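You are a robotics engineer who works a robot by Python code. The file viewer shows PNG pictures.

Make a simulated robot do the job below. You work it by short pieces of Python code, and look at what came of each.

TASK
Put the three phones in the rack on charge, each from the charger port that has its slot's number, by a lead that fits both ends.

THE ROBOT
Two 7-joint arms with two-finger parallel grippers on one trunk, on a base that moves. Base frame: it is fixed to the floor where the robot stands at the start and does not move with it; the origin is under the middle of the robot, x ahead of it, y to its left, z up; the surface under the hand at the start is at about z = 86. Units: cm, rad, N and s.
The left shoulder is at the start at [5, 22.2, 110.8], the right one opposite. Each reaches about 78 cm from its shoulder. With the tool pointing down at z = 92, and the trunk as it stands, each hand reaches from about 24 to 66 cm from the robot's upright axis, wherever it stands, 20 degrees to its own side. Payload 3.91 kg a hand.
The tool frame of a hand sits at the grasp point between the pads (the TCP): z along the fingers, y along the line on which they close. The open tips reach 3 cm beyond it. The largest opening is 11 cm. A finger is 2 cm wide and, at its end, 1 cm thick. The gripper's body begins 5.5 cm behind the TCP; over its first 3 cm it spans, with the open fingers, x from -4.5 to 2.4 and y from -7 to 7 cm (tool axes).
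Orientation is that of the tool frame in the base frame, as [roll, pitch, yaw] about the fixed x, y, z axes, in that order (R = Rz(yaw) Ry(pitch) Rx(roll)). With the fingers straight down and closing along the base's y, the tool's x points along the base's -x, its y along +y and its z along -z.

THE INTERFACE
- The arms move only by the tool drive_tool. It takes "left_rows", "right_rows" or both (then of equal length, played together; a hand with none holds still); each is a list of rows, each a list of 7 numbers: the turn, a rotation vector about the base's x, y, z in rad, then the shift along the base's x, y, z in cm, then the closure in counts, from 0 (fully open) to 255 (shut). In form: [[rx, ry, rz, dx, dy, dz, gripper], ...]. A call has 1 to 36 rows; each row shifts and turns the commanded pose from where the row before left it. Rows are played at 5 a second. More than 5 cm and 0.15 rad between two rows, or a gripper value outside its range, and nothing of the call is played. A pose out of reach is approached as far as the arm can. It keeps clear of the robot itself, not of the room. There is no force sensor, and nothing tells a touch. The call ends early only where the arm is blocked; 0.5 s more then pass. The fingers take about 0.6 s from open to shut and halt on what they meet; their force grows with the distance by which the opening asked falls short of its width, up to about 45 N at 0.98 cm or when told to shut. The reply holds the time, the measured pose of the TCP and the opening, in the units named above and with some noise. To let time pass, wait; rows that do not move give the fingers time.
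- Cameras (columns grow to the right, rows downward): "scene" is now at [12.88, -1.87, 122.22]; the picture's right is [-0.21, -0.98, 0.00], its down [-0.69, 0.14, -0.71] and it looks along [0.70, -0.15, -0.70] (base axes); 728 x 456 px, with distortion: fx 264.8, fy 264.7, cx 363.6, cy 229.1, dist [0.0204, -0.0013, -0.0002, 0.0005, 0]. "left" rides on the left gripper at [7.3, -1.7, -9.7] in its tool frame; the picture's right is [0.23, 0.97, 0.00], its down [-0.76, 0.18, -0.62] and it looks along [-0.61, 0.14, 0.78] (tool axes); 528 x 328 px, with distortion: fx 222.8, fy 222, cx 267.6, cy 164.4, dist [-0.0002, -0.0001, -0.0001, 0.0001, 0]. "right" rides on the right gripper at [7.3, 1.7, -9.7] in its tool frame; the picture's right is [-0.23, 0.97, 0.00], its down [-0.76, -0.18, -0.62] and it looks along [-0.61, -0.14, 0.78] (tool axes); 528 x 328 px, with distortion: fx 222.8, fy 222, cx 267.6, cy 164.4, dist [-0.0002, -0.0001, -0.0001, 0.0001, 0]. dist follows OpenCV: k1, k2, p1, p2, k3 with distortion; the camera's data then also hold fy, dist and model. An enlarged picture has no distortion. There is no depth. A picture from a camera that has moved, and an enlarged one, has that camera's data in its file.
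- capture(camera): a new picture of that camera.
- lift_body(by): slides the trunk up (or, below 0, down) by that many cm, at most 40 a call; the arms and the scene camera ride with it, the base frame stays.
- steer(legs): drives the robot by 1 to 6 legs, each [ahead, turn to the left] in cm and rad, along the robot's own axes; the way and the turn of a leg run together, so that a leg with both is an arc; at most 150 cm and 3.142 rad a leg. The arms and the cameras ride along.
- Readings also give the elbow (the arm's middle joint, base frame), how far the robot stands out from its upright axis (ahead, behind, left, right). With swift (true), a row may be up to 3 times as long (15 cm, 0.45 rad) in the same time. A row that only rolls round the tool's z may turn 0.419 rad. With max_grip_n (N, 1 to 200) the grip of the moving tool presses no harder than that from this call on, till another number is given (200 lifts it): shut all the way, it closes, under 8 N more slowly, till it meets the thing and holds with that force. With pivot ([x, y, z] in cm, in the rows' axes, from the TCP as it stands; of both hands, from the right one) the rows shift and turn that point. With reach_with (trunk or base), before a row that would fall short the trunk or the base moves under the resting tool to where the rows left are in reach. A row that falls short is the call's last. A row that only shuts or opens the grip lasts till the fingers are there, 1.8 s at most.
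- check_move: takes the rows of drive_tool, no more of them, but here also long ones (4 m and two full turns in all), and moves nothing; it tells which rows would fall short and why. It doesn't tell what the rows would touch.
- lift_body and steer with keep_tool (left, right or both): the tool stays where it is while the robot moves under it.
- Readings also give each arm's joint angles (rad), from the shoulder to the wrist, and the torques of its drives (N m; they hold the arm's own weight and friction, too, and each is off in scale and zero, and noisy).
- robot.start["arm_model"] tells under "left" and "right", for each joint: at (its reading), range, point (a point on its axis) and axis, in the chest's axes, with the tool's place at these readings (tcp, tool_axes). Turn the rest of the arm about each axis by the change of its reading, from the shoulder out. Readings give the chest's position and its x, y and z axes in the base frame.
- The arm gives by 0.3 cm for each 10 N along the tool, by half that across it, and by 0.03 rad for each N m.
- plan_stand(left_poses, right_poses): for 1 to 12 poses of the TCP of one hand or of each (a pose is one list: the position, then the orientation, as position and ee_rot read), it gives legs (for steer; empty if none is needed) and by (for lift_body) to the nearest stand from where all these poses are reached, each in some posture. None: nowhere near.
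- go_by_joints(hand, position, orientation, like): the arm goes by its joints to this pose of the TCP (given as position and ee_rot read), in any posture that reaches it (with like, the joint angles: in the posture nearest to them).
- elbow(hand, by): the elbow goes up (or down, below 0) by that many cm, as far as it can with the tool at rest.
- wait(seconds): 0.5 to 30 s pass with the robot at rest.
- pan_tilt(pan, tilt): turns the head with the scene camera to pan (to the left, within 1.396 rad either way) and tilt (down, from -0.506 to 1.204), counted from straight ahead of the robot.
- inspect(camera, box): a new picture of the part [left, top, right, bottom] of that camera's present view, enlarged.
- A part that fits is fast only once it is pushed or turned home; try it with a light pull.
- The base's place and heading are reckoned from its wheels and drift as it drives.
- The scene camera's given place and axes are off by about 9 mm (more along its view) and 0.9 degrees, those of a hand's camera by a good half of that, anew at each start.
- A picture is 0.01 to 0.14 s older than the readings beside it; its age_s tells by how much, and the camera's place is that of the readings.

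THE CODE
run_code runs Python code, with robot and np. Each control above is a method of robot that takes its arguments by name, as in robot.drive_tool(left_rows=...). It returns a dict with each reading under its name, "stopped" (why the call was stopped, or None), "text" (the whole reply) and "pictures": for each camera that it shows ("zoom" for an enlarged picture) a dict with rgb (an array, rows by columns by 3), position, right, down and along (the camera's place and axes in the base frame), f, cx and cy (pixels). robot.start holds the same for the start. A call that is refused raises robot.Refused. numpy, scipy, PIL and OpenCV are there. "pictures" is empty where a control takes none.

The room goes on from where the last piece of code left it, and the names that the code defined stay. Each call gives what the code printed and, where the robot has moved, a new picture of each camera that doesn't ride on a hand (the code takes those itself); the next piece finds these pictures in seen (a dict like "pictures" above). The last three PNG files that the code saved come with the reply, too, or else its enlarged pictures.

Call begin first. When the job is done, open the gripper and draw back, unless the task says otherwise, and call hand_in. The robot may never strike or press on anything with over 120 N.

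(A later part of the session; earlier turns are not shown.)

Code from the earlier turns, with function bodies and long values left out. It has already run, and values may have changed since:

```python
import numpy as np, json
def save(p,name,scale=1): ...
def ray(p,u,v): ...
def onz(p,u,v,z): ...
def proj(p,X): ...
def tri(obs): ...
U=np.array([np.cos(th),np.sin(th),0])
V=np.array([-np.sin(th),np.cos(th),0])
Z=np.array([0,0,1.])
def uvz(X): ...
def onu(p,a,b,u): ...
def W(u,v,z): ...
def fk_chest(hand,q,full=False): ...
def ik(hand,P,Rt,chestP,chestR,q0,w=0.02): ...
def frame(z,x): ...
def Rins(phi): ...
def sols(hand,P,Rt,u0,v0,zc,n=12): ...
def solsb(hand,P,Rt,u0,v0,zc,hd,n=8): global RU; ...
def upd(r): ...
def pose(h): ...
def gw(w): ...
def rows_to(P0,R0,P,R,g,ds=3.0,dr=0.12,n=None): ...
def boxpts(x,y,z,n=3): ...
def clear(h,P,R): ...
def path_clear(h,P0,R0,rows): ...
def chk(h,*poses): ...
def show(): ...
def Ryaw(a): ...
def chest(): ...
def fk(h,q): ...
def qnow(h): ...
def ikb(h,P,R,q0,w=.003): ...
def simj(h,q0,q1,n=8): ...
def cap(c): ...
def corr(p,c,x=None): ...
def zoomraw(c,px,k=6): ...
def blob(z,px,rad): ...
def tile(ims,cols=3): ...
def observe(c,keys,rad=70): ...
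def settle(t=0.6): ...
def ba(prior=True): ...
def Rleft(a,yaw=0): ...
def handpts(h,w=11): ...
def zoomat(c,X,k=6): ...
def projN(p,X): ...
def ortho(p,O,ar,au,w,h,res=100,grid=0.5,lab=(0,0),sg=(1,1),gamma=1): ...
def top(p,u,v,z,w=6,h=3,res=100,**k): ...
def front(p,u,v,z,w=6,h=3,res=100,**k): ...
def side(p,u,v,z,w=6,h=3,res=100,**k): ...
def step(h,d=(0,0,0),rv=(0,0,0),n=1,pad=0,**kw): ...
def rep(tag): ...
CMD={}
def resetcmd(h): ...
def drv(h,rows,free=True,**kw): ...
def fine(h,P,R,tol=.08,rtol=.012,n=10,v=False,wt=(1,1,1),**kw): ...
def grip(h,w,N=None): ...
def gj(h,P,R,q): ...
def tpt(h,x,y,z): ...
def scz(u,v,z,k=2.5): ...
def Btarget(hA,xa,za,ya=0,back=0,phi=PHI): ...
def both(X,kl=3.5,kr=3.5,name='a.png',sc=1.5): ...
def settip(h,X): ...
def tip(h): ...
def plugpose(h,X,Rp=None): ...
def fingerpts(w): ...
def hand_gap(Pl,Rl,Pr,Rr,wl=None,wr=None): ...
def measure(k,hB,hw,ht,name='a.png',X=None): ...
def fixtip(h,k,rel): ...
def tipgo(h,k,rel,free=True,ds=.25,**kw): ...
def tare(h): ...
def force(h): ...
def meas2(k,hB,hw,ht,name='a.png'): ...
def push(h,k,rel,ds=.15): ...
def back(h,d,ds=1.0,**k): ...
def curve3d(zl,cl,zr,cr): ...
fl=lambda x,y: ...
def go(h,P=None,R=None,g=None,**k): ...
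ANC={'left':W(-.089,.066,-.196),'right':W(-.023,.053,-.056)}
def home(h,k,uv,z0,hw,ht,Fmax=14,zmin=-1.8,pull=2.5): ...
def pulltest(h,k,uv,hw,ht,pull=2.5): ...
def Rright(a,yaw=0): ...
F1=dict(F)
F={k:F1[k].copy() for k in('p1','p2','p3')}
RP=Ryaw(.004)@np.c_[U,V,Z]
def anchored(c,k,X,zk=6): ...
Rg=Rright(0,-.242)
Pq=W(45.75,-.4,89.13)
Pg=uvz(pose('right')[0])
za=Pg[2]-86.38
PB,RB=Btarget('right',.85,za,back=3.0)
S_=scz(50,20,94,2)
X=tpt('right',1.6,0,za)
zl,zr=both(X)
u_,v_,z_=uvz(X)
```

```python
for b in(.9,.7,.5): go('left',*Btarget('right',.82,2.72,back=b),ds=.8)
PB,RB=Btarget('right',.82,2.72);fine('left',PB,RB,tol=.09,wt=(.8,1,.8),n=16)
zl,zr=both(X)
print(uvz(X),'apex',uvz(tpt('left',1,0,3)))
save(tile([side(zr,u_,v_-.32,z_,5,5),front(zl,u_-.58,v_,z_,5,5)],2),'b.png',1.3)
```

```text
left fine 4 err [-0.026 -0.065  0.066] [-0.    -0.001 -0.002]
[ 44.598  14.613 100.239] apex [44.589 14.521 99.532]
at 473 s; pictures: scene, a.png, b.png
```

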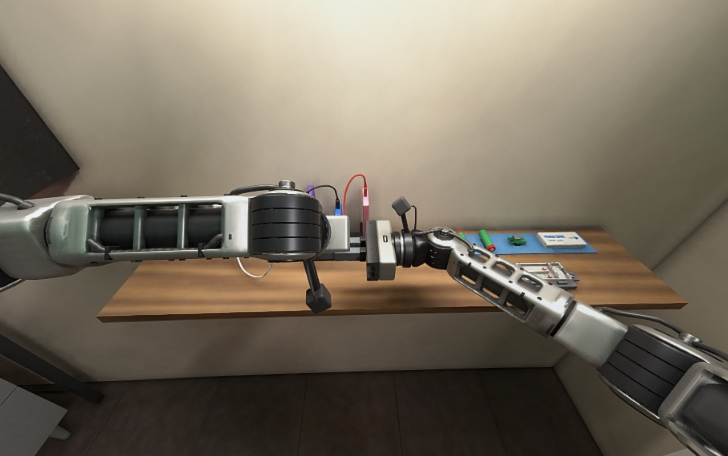

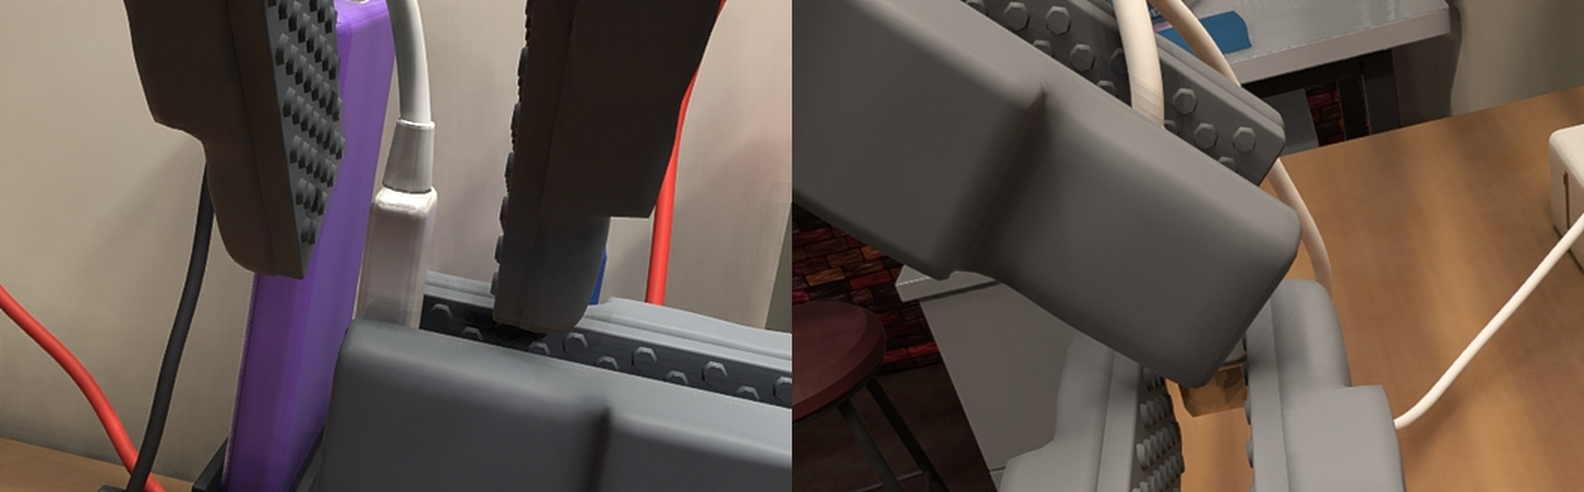

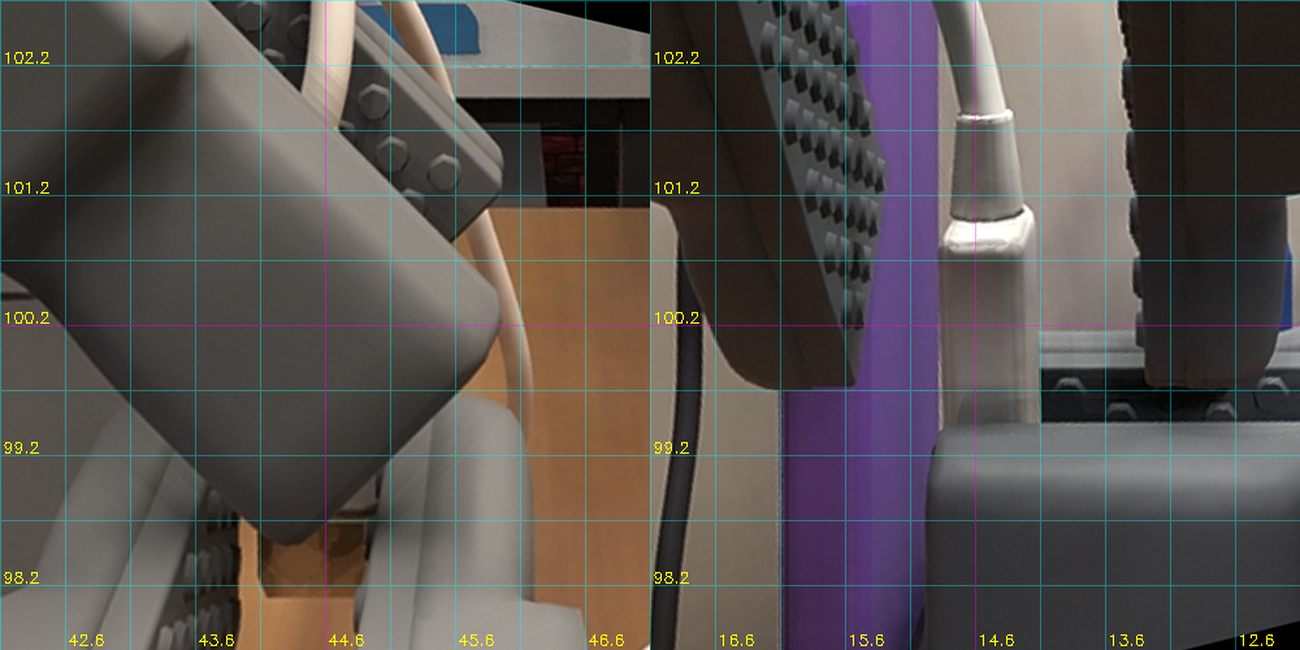

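```python
grip('left',0,40);grip('right',2.4)
go('right',CMD['right'][0]+W(0,0,-.5),ds=.5)
go('right',CMD['right'][0]+W(0,-4,0),ds=1)
Xb=tpt('left',1,0,3)
zl,zr=both(Xb,name='b.png')
u_,v_,z_=uvz(Xb);print(uvz(Xb))
save(tile([side(zr,u_,v_-.12,z_,5,5),front(zl,u_-.42,v_,z_,5,5)],2),'c.png',1.3);show()
```

```text
left width 0.54
right width 2.39
[44.611 14.56  99.532]
left [ 43.195  14.561 102.36 ] z [ 0.708 -0.    -0.707] x [-0.707 -0.    -0.708] w 0.54 q [ 1.4    0.567 -1.538  2.136  0.632 -1.604  1.567] el [ 28.715  43.508 115.19 ]
right [44.696  7.927 98.05 ] z [ 0.     1.    -0.002] x [-0.001  0.002  1.   ] w 2.39 q [ 0.794  0.471 -1.028  1.316 -0.635  0.927 -1.651] el [ 21.01  -27.193 101.45 ]
chest [-1.43, 8.35, 119.69] t 476.8
at 477 s; pictures: scene, b.png, c.png
```

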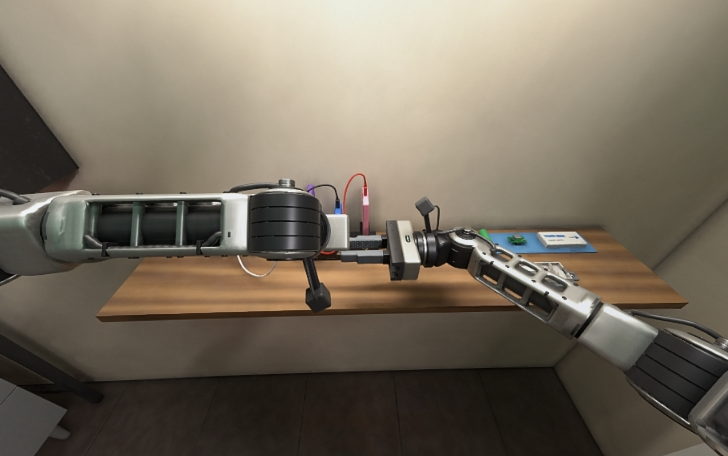

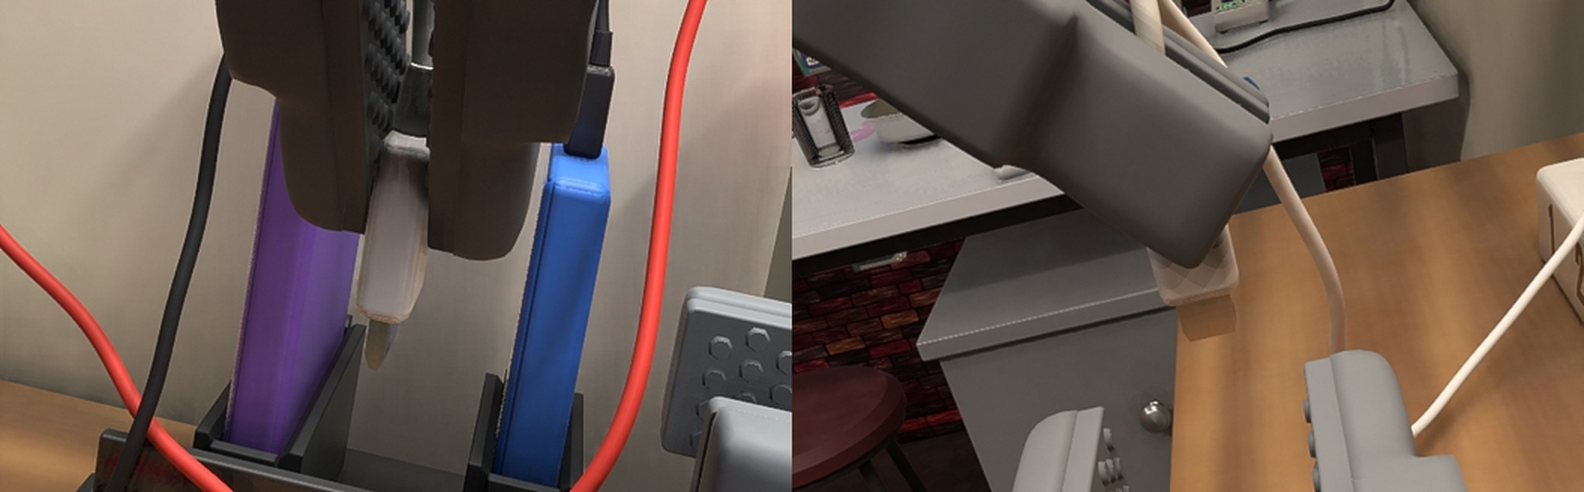

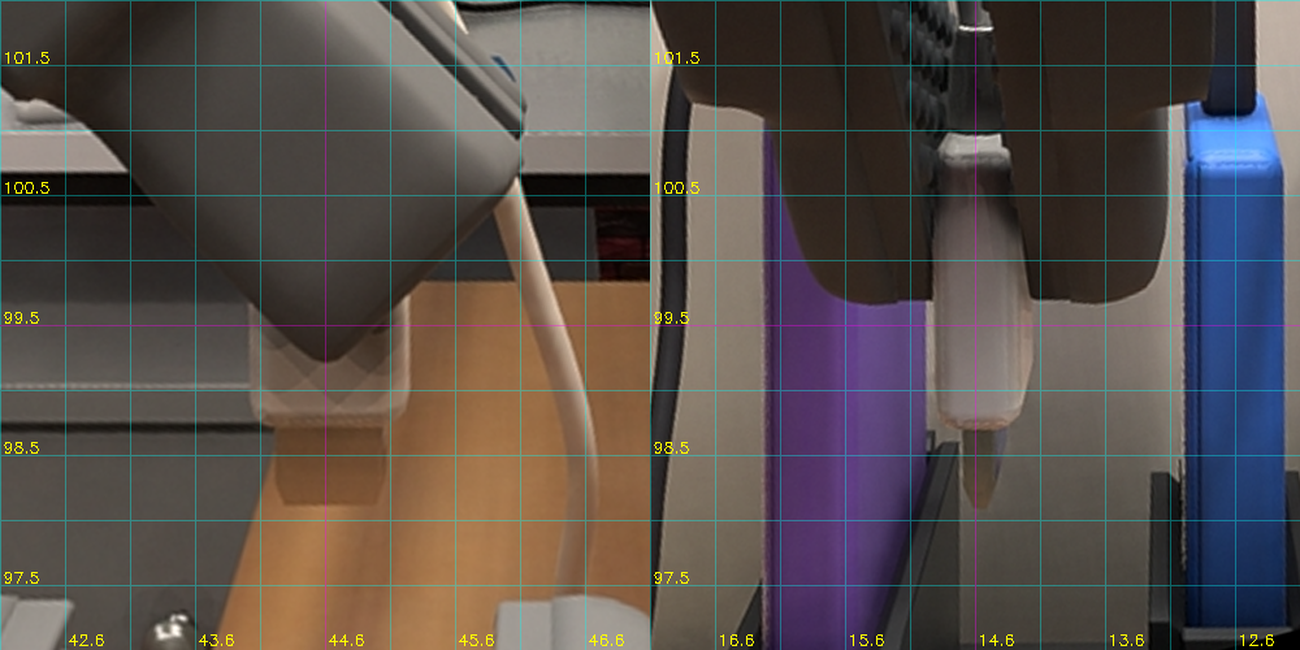

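```python
settip('left',W(44.68,14.54,98.13))
PB,RB=plugpose('left',F['p1']+W(0,0,-1),RP)
Pv,Rv=W(48.5,3.5,109),Rright(1.45,-.45)
print(hand_gap(PB,RB,Pv,Rv,.6,5),clear('right',Pv,Rv),clear('left',PB,RB))
go('right',W(43,2.5,100),Rright(1.55,-.1),minc=1.5);go('left',*plugpose('left',W(48,18.3,104),RP),ds=1.5)
go('right',Pv,Rv,g=gw(5),minc=1.5)
go('left',*plugpose('left',W(53,18.3,105.5),RP),ds=1.2)
go('left',*plugpose('left',F['p1']+W(.5,0,3.5),RP),ds=1)
go('left',*plugpose('left',F['p1']+W(.3,0,1.6),RP),ds=.7)
zl,zr=both(F['p1']+W(-1,0,1),2,2.5);show()
```

```text
4.175446980827101 (np.float64(9.6), 'redplug') (np.float64(1.5), 'redplug')
left [ 57.159  18.414 107.64 ] z [ 0.708 -0.    -0.707] x [-0.707 -0.    -0.708] w 0.54 q [ 1.504  0.55  -1.426  1.63   0.813 -1.328  1.148] el [ 29.044  43.218 118.09 ]
right [ 48.591   3.35  108.99 ] z [ 0.433  0.893 -0.121] x [0.057 0.107 0.993] w 4.98 q [ 1.178  0.796 -1.318  1.768 -0.86   0.255 -0.99 ] el [ 21.356 -34.948 111.32 ]
chest [-1.41, 8.33, 119.25] t 484.8
at 485 s; pictures: scene, a.png
```

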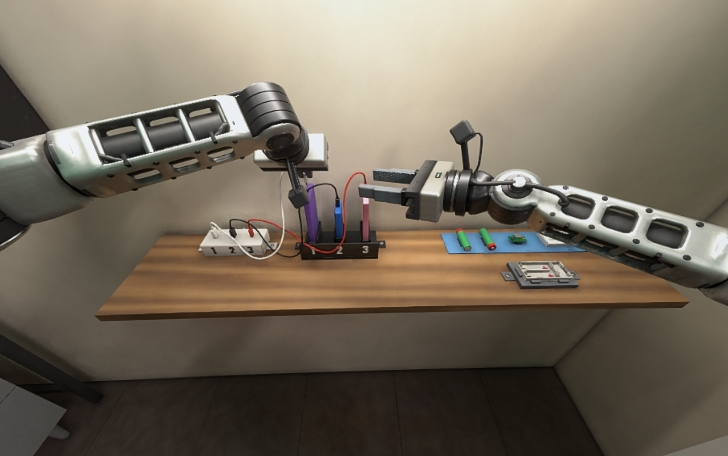

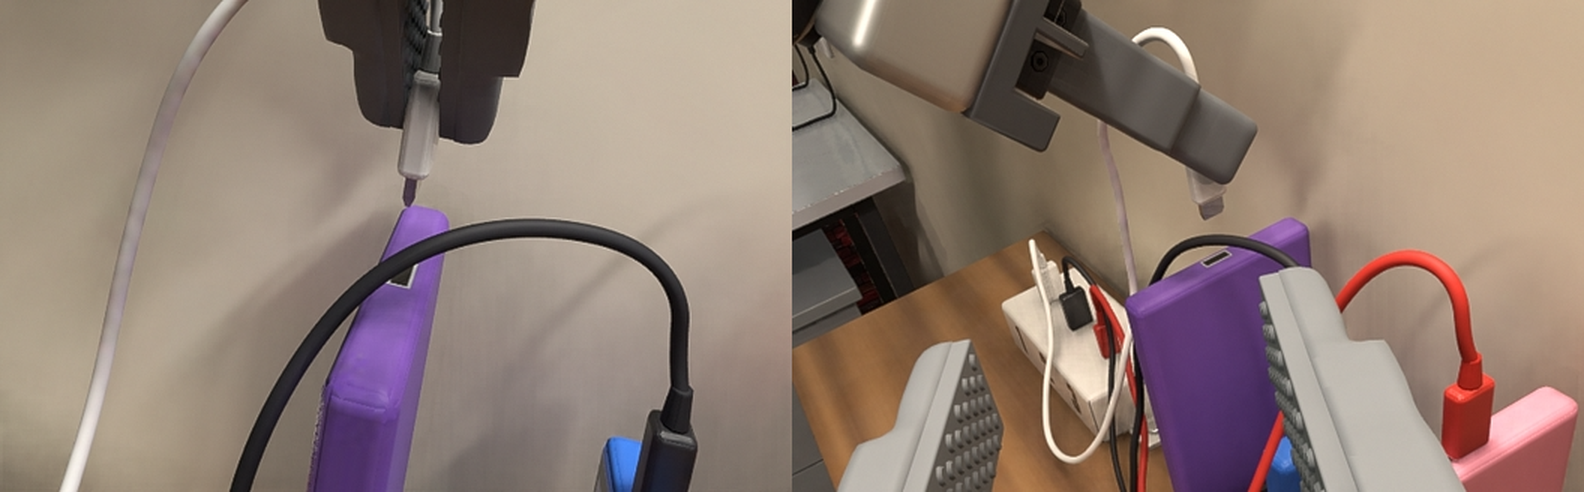

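```python
for zz in(.8,.6): tipgo('left','p1',(0,0,zz))
ANC['left']=W(0,0,0)
def measure3(k,hB,hw,ht,anchorB=False):
    hA='right';u_,v_,z_=uvz(F[k]);X=F[k]+W(0,0,.8)
    zA=anchored(hA,k,X);zB=anchored(hB,k,X,4.5) if anchorB else zoomat(hB,X,4.5)
    ims=[ortho(zA,W(u_,v_-ht,z_+1),U,Z,3,3.4,200,grid=.2,lab=(0,1)),ortho(zB,W(u_-hw,v_,z_+1),-V,Z,3,3.4,200,grid=.2,lab=(0,1),sg=(-1,1)),
         np.r_[ortho(zA,F[k],-V,U,2.4,1.7,200,grid=.2,sg=(-1,1)),ortho(zB,F[k],-V,U,2.4,1.7,200,grid=.2,sg=(-1,1))]]
    save(np.concatenate(ims,1),'a.png');print('model tip rel',uvz(tip(hB)-F[k]),'camA rel',uvz(zA['position']-F[k]),'camB rel',uvz(zB['position']-F[k]))
measure3('p1','left',.42,.125)
```

```text
tip [ 0.109 -0.046  0.73 ] cmd [0.  0.  0.8] rot err [ 0.     0.    -0.004] tq [13.69, -0.21, 6.13, 0.36, -0.61, 0.25, -0.02]
tip [ 0.153 -0.014  0.75 ] cmd [0.  0.  0.6] rot err [ 0.     0.    -0.004] tq [13.47, 0.93, 6.23, 0.89, -0.61, 0.3, -0.05]
right anchor shift [ 0.003 -0.027 -0.039]
model tip rel [ 0.153 -0.014  0.75 ] camA rel [-12.379 -24.242  15.523] camB rel [-13.484  -1.459   6.826]
at 487 s; pictures: scene, a.png
```

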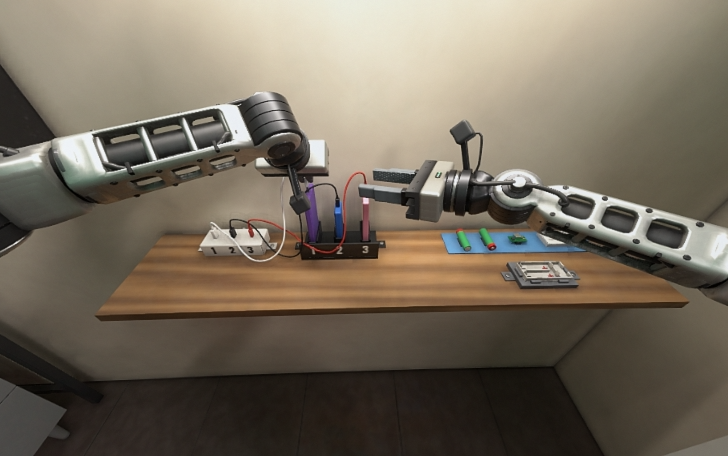

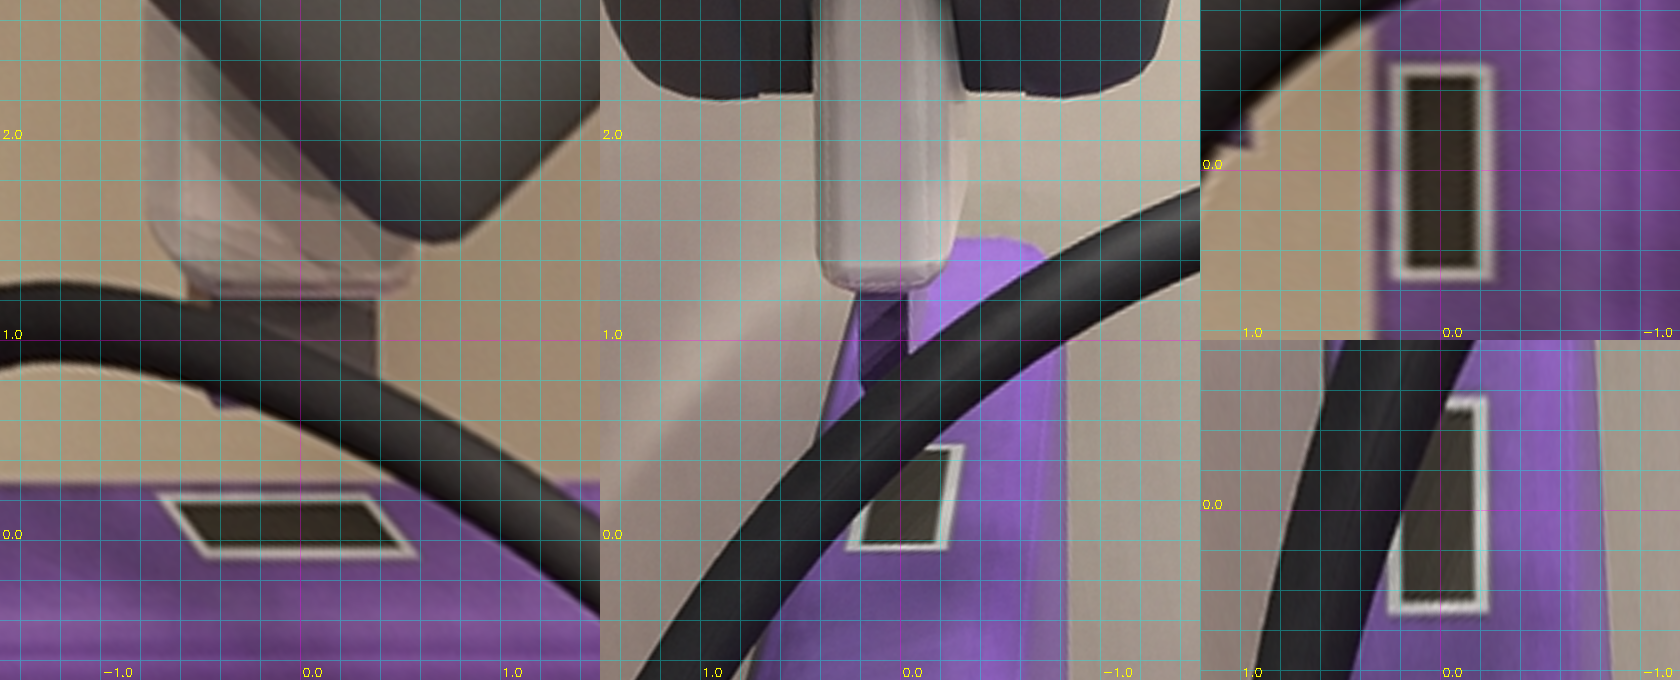

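```python
fixtip('left','p1',(.12,.066,.71))
for zz in(.4,.25): tipgo('left','p1',(0,0,zz))
tare('left')
for zz in(-.25,-.45):
    f=push('left','p1',(0,0,zz))
    if f[2]>5: break
meas2('p1','left',.42,.125)
```

```text
tip [-0.006  0.117  0.26 ] cmd [0.  0.  0.4] rot err [ 0.     0.    -0.004] tq [13.71, 0.75, 6.42, 0.48, -0.65, 0.27, 0.02]
tip [ 0.147 -0.014  0.128] cmd [0.   0.   0.25] rot err [-0.001  0.001  0.003] tq [13.86, -0.18, 6.32, 0.13, -0.65, 0.14, 0.0]
cmd [ 0.    0.   -0.25] tip [ 0.085 -0.041 -0.123] F [0.2 0.7 3.8]
cmd [ 0.    0.   -0.45] tip [ 0.096  0.005 -0.148] F [1.3 0.5 4.4]
model tip rel [ 0.096  0.005 -0.148]
at 490 s; pictures: scene, a.png
```

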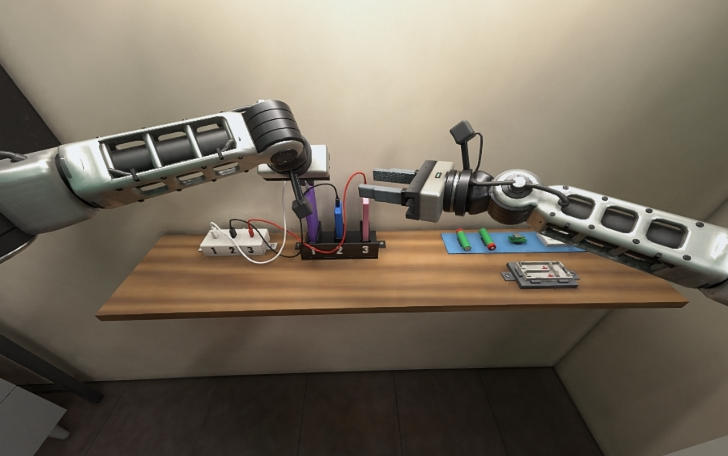

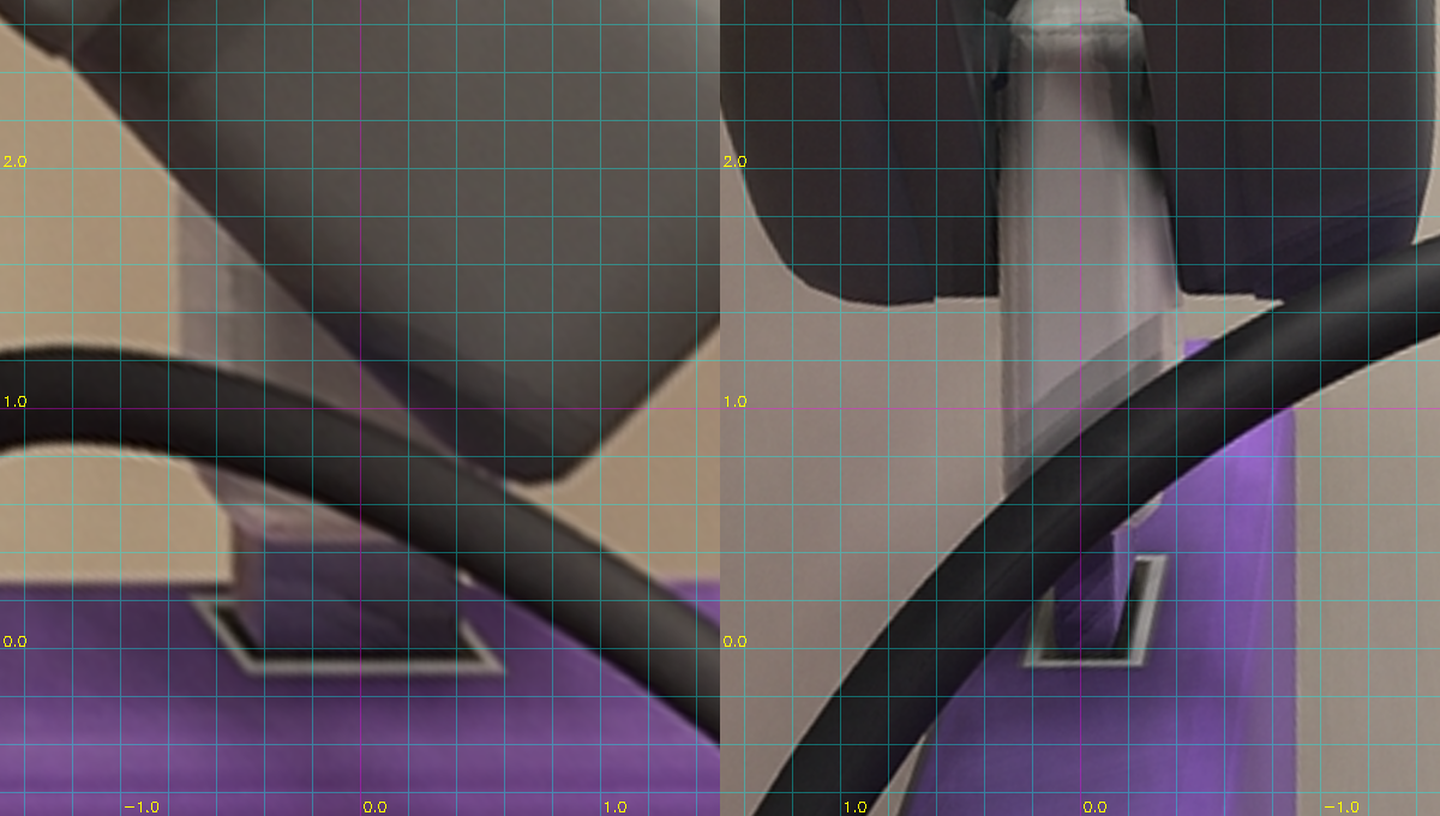

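```python
home('left','p1',(.05,0),-.7,.42,.125,Fmax=14,zmin=-1.7)
```

```text
cmd [ 0.05  0.   -0.7 ] tip [-0.01  -0.129 -0.367] F [0.3 0.7 6.5]
cmd [ 0.05  0.   -0.92] tip [ 0.045 -0.113 -0.404] F [-0.   0.6  7.8]
cmd [ 0.05  0.   -1.14] tip [ 0.026 -0.122 -0.624] F [0.3 0.8 7.7]
cmd [ 0.05  0.   -1.36] tip [ 0.183 -0.052 -0.634] F [-0.3  0.5  9.2]
cmd [ 0.05  0.   -1.58] tip [ 0.193  0.004 -0.636] F [ 1.1  0.5 10.9]
model tip rel [ 0.193  0.004 -0.636]
at 493 s; pictures: scene, a.png
```

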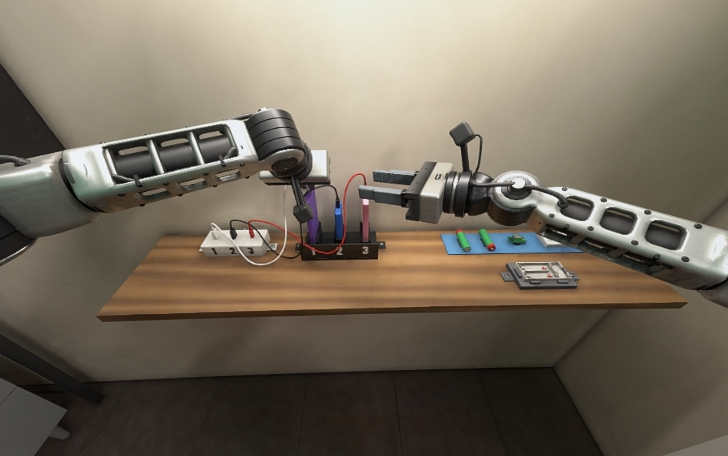

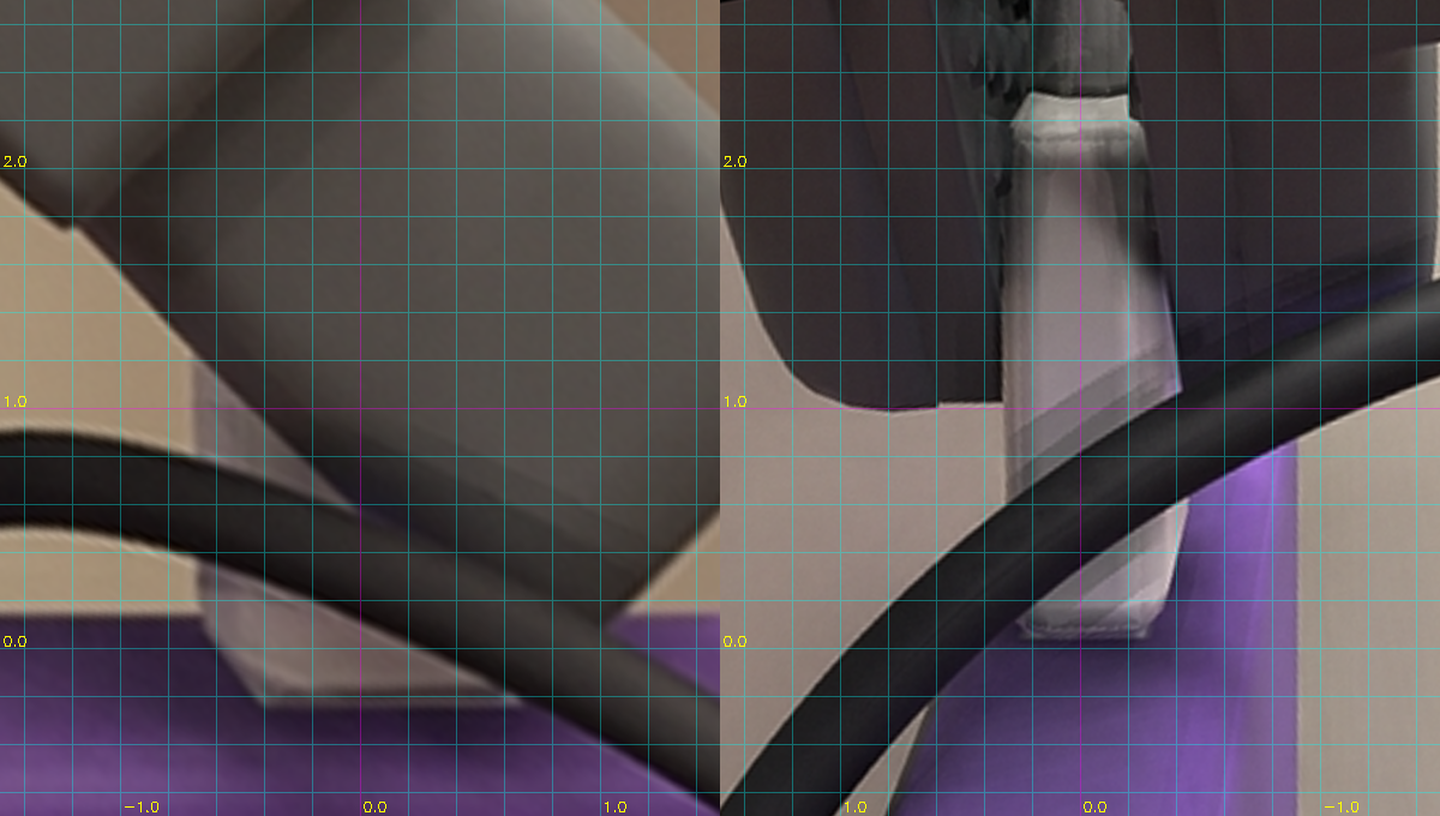

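```python
push('left','p1',(.08,-.03,-1.85))
pulltest('left','p1',(.08,-.03),.42,.125,pull=2.0)
```

```text
cmd [ 0.08 -0.03 -1.85] tip [ 0.217 -0.096 -0.642] F [-2.9  1.2 17.1]
cmd [ 0.08  -0.03  -0.992] tip [ 0.081 -0.054 -0.668] F [1.1 0.1 4.1]
cmd [ 0.08  -0.03  -0.742] tip [ 0.054 -0.056 -0.671] F [1.4 0.  0.5]
cmd [ 0.08  -0.03  -0.592] tip [ 0.054 -0.055 -0.661] F [ 0.4  0.2 -1.7]
cmd [ 0.08  -0.03  -0.442] tip [ 0.125 -0.048 -0.401] F [ 1.2  0.  -3. ]
model tip rel [ 0.125 -0.048 -0.401]
at 497 s; pictures: scene, b.png
```

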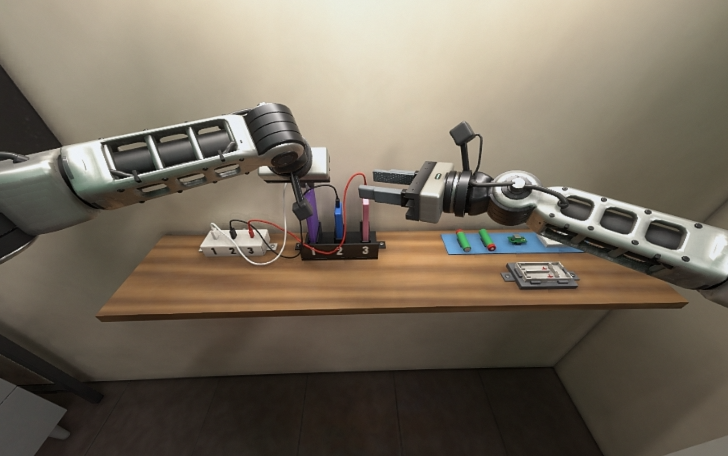

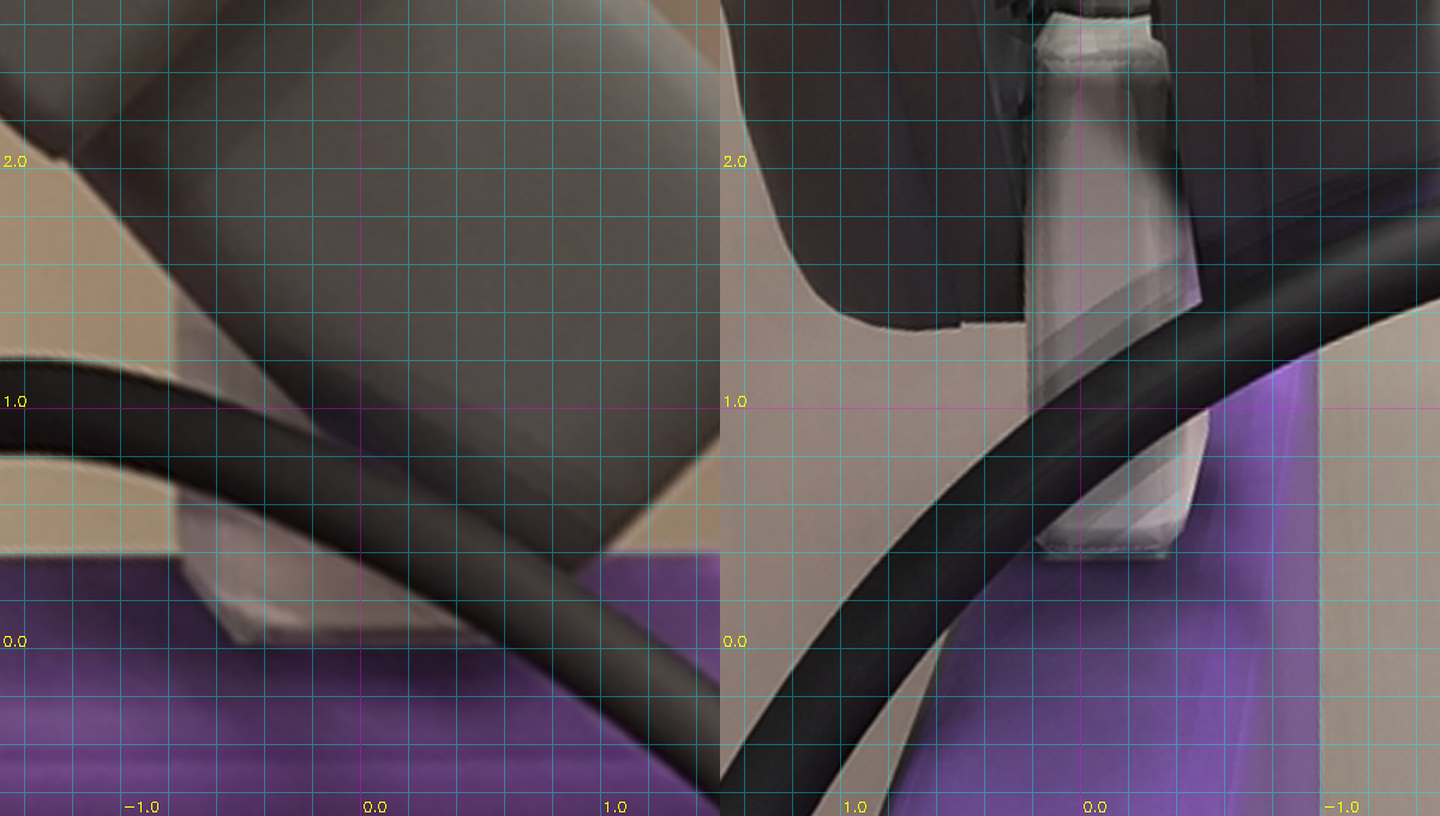

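```python
push('left','p1',(.08,-.03,-1.3),ds=.2);push('left','p1',(.08,-.03,-.9),ds=.25)
grip('left',1.9)
back('left',6,minc=-9,ds=.7)
go('left',W(46,18,114),Rins(.7))
go('right',W(44,-8,109),Rright(1.2,-.5),minc=1.5)
go('left',W(44,14,103),Rins(.85),g=gw(11),minc=2);settle()
zs=[zoomat('left',F[k]+W(0,0,.8),6) for k in('p1','p2','p3')]
go('left',W(43,22,104),Rins(.8),minc=2);go('left',W(45,37,97),Ryaw(-.1)@Rins(.65),minc=2);settle()
zs+=[zoomat('left',F1[k]+W(-.25,-.25,.9),6) for k in('c1','c2','c3')]
save(tile([z['rgb'][::-1,::-1] for z in zs],3),'a.png');show()
```

```text
cmd [ 0.08 -0.03 -1.3 ] tip [ 0.123 -0.136 -0.771] F [-2.3  1.   6.3]
cmd [ 0.08 -0.03 -0.9 ] tip [ 0.11  -0.16  -0.764] F [0.4 0.5 2.2]
left width 1.96
left [45.201 36.766 97.03 ] z [ 0.6   -0.054 -0.798] x [-0.794  0.08  -0.603] w 11.01 q [ 1.185  1.276 -1.4    2.07   0.876 -0.998  0.904] el [ 12.976  57.625 115.94 ]
right [ 44.062  -8.096 108.95 ] z [ 0.446  0.818 -0.363] x [0.177 0.317 0.932] w 4.98 q [ 1.316  1.182 -1.396  1.962 -0.974  0.473 -0.771] el [ 13.036 -41.822 116.84 ]
chest [-1.4, 8.32, 119.81] t 510.0
at 510 s; pictures: scene, a.png
```

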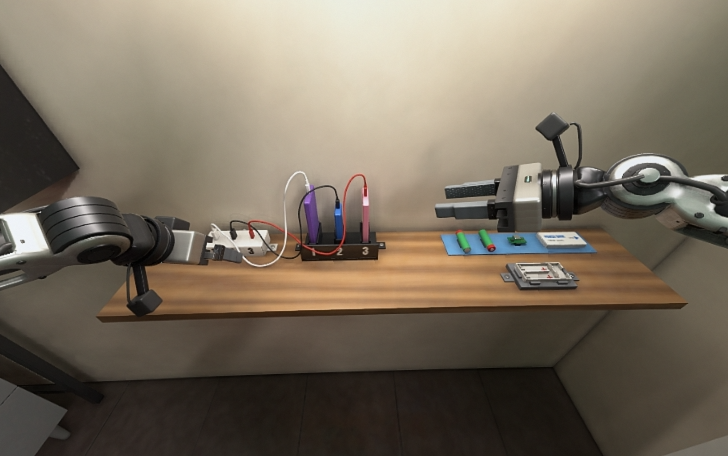

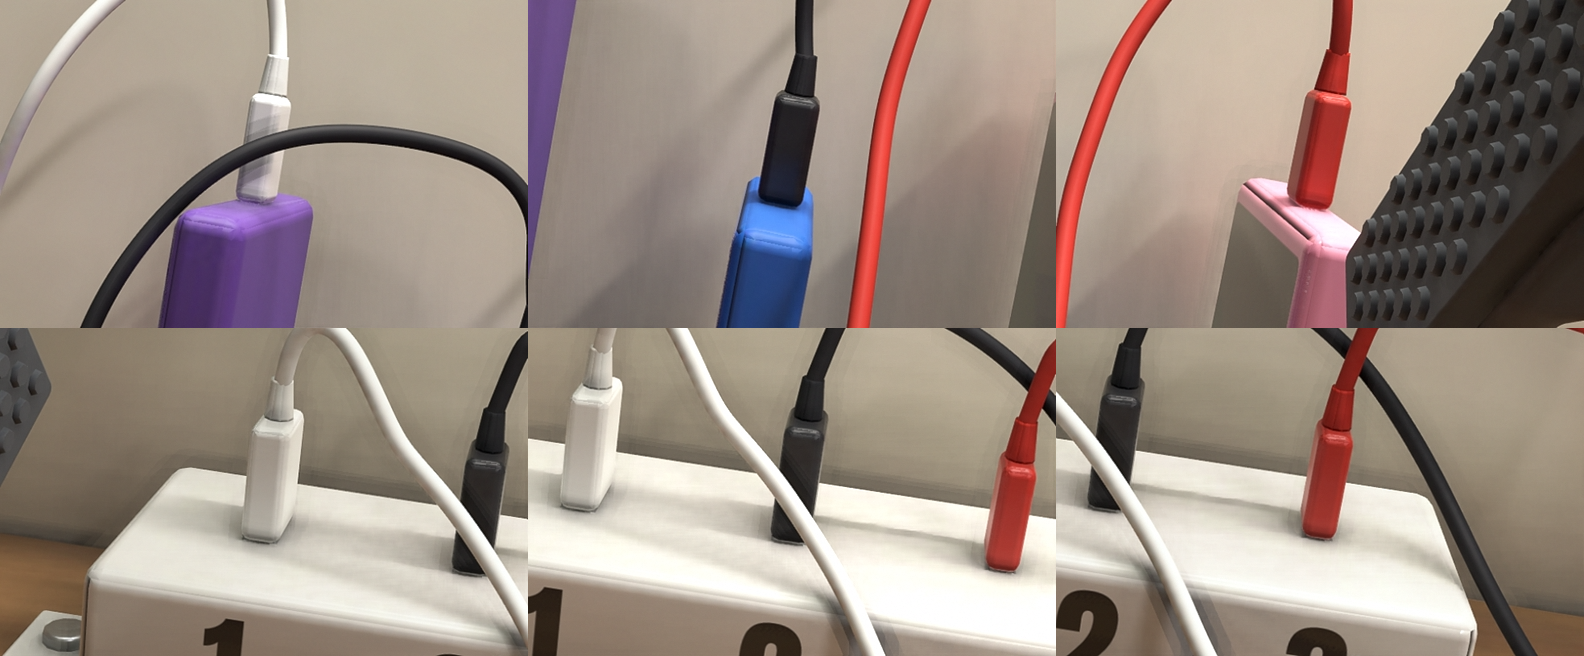

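```python
go('left',W(42,38,103),Ryaw(-.75)@Rins(.6),minc=2);settle()
z1=zoomat('left',W(58,22,94),1.6);save(z1['rgb'][::-1,::-1],'a.png',2)
go('left',W(36,36,112),Ryaw(-.3)@Rins(.4),minc=2)
go('right',W(36,-16,112),Rright(.7,-.3),g=0,minc=2)
settle(5)
save(scz(55,24,95,3),'b.png',1.6);save(scz(54,-28,88,3),'c.png',1.2);show()
```

```text
left [ 36.     35.979 111.94 ] z [ 0.376 -0.112 -0.92 ] x [-0.879  0.271 -0.392] w 11.01 q [ 1.45   1.37  -1.061  2.225  1.566 -1.56   0.579] el [ 10.824  58.493 119.79 ]
right [ 35.786 -16.02  112.22 ] z [ 0.191  0.618 -0.763] x [0.226 0.729 0.647] w 11.01 q [ 1.552  1.344 -1.311  2.019 -1.063  1.21  -0.641] el [  8.815 -43.373 120.21 ]
chest [-1.49, 8.31, 119.89] t 520.5
at 521 s; pictures: scene, a.png, b.png, c.png
```

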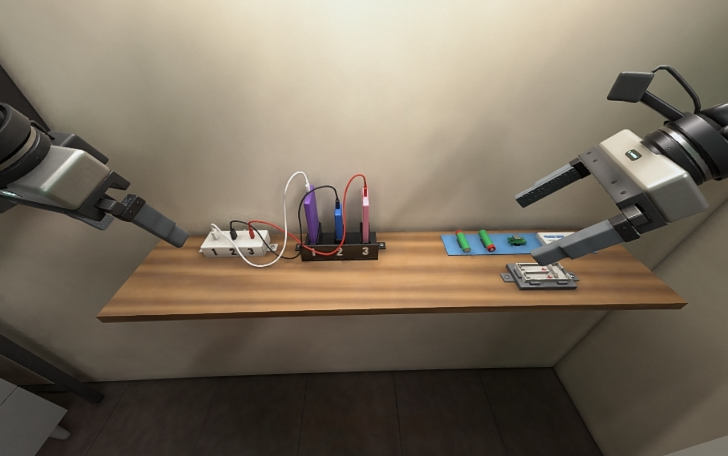

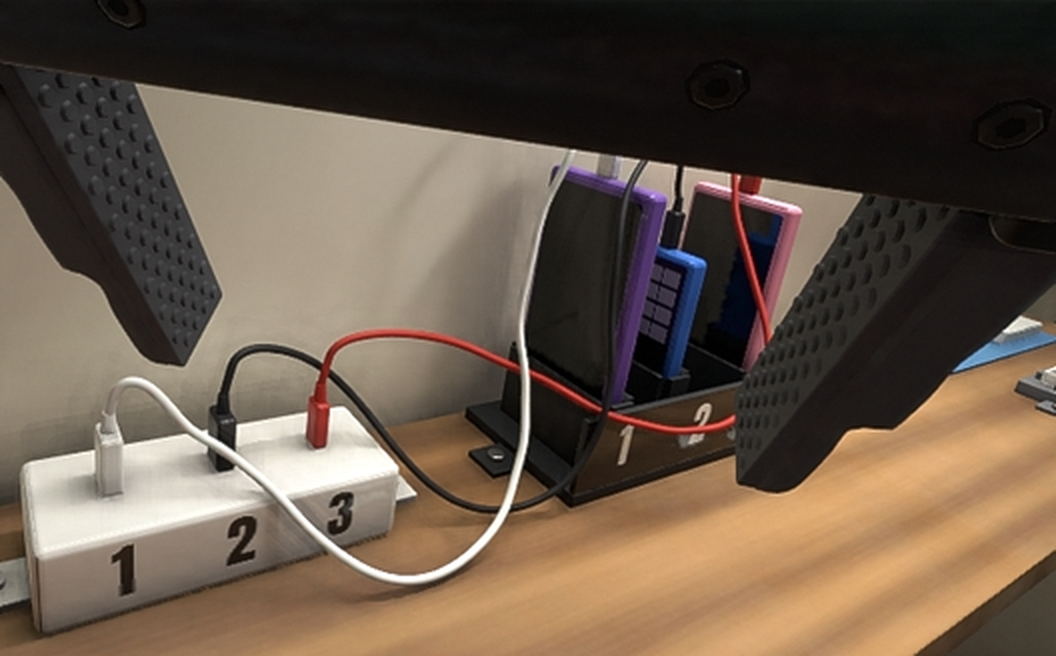

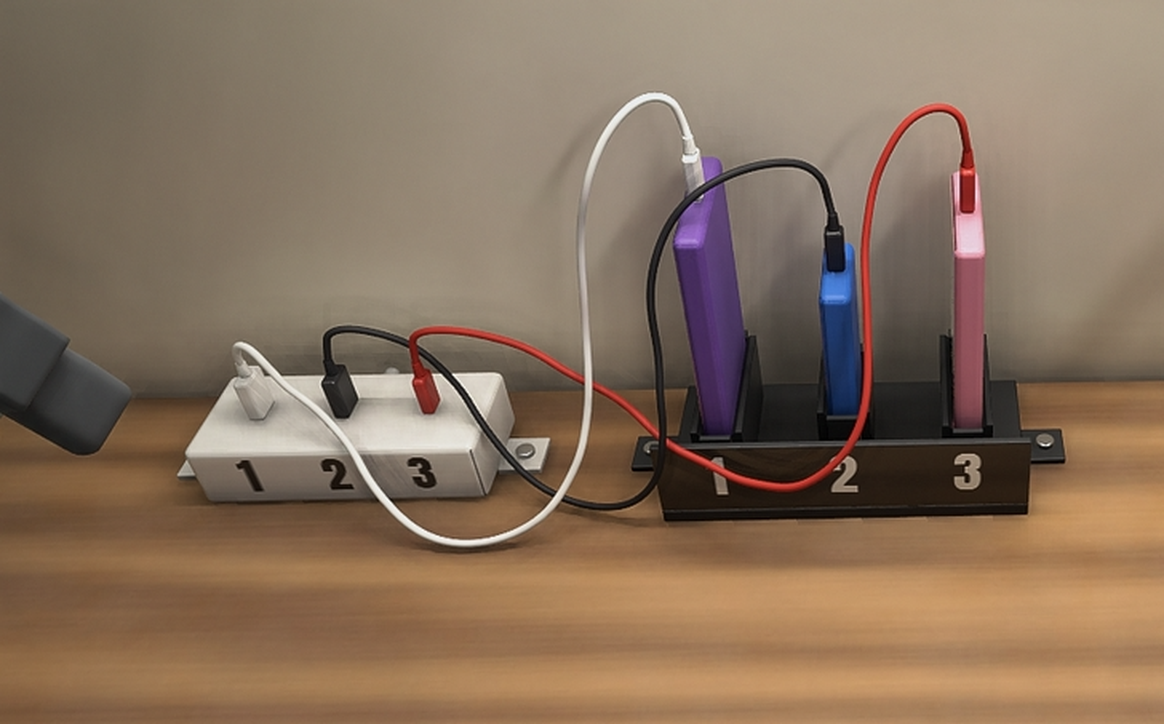

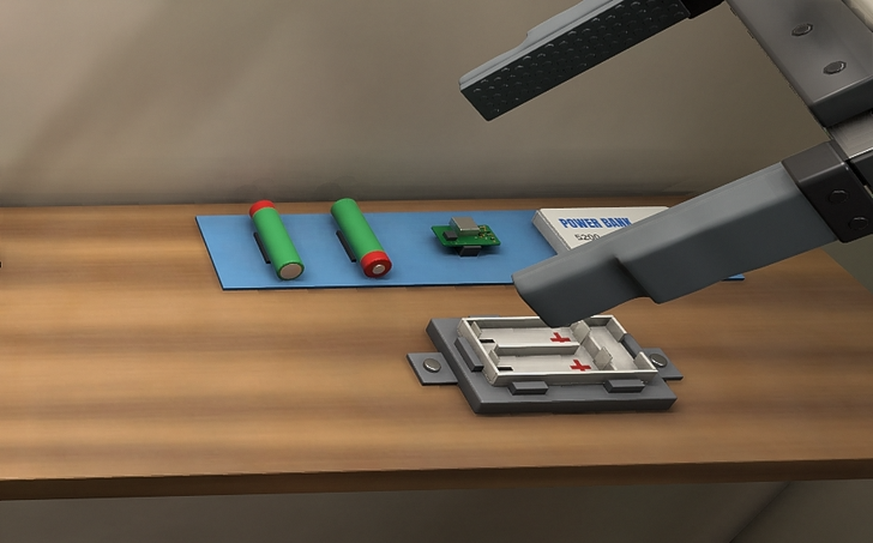

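Request:
hand_in()

```text
Handed in.
```

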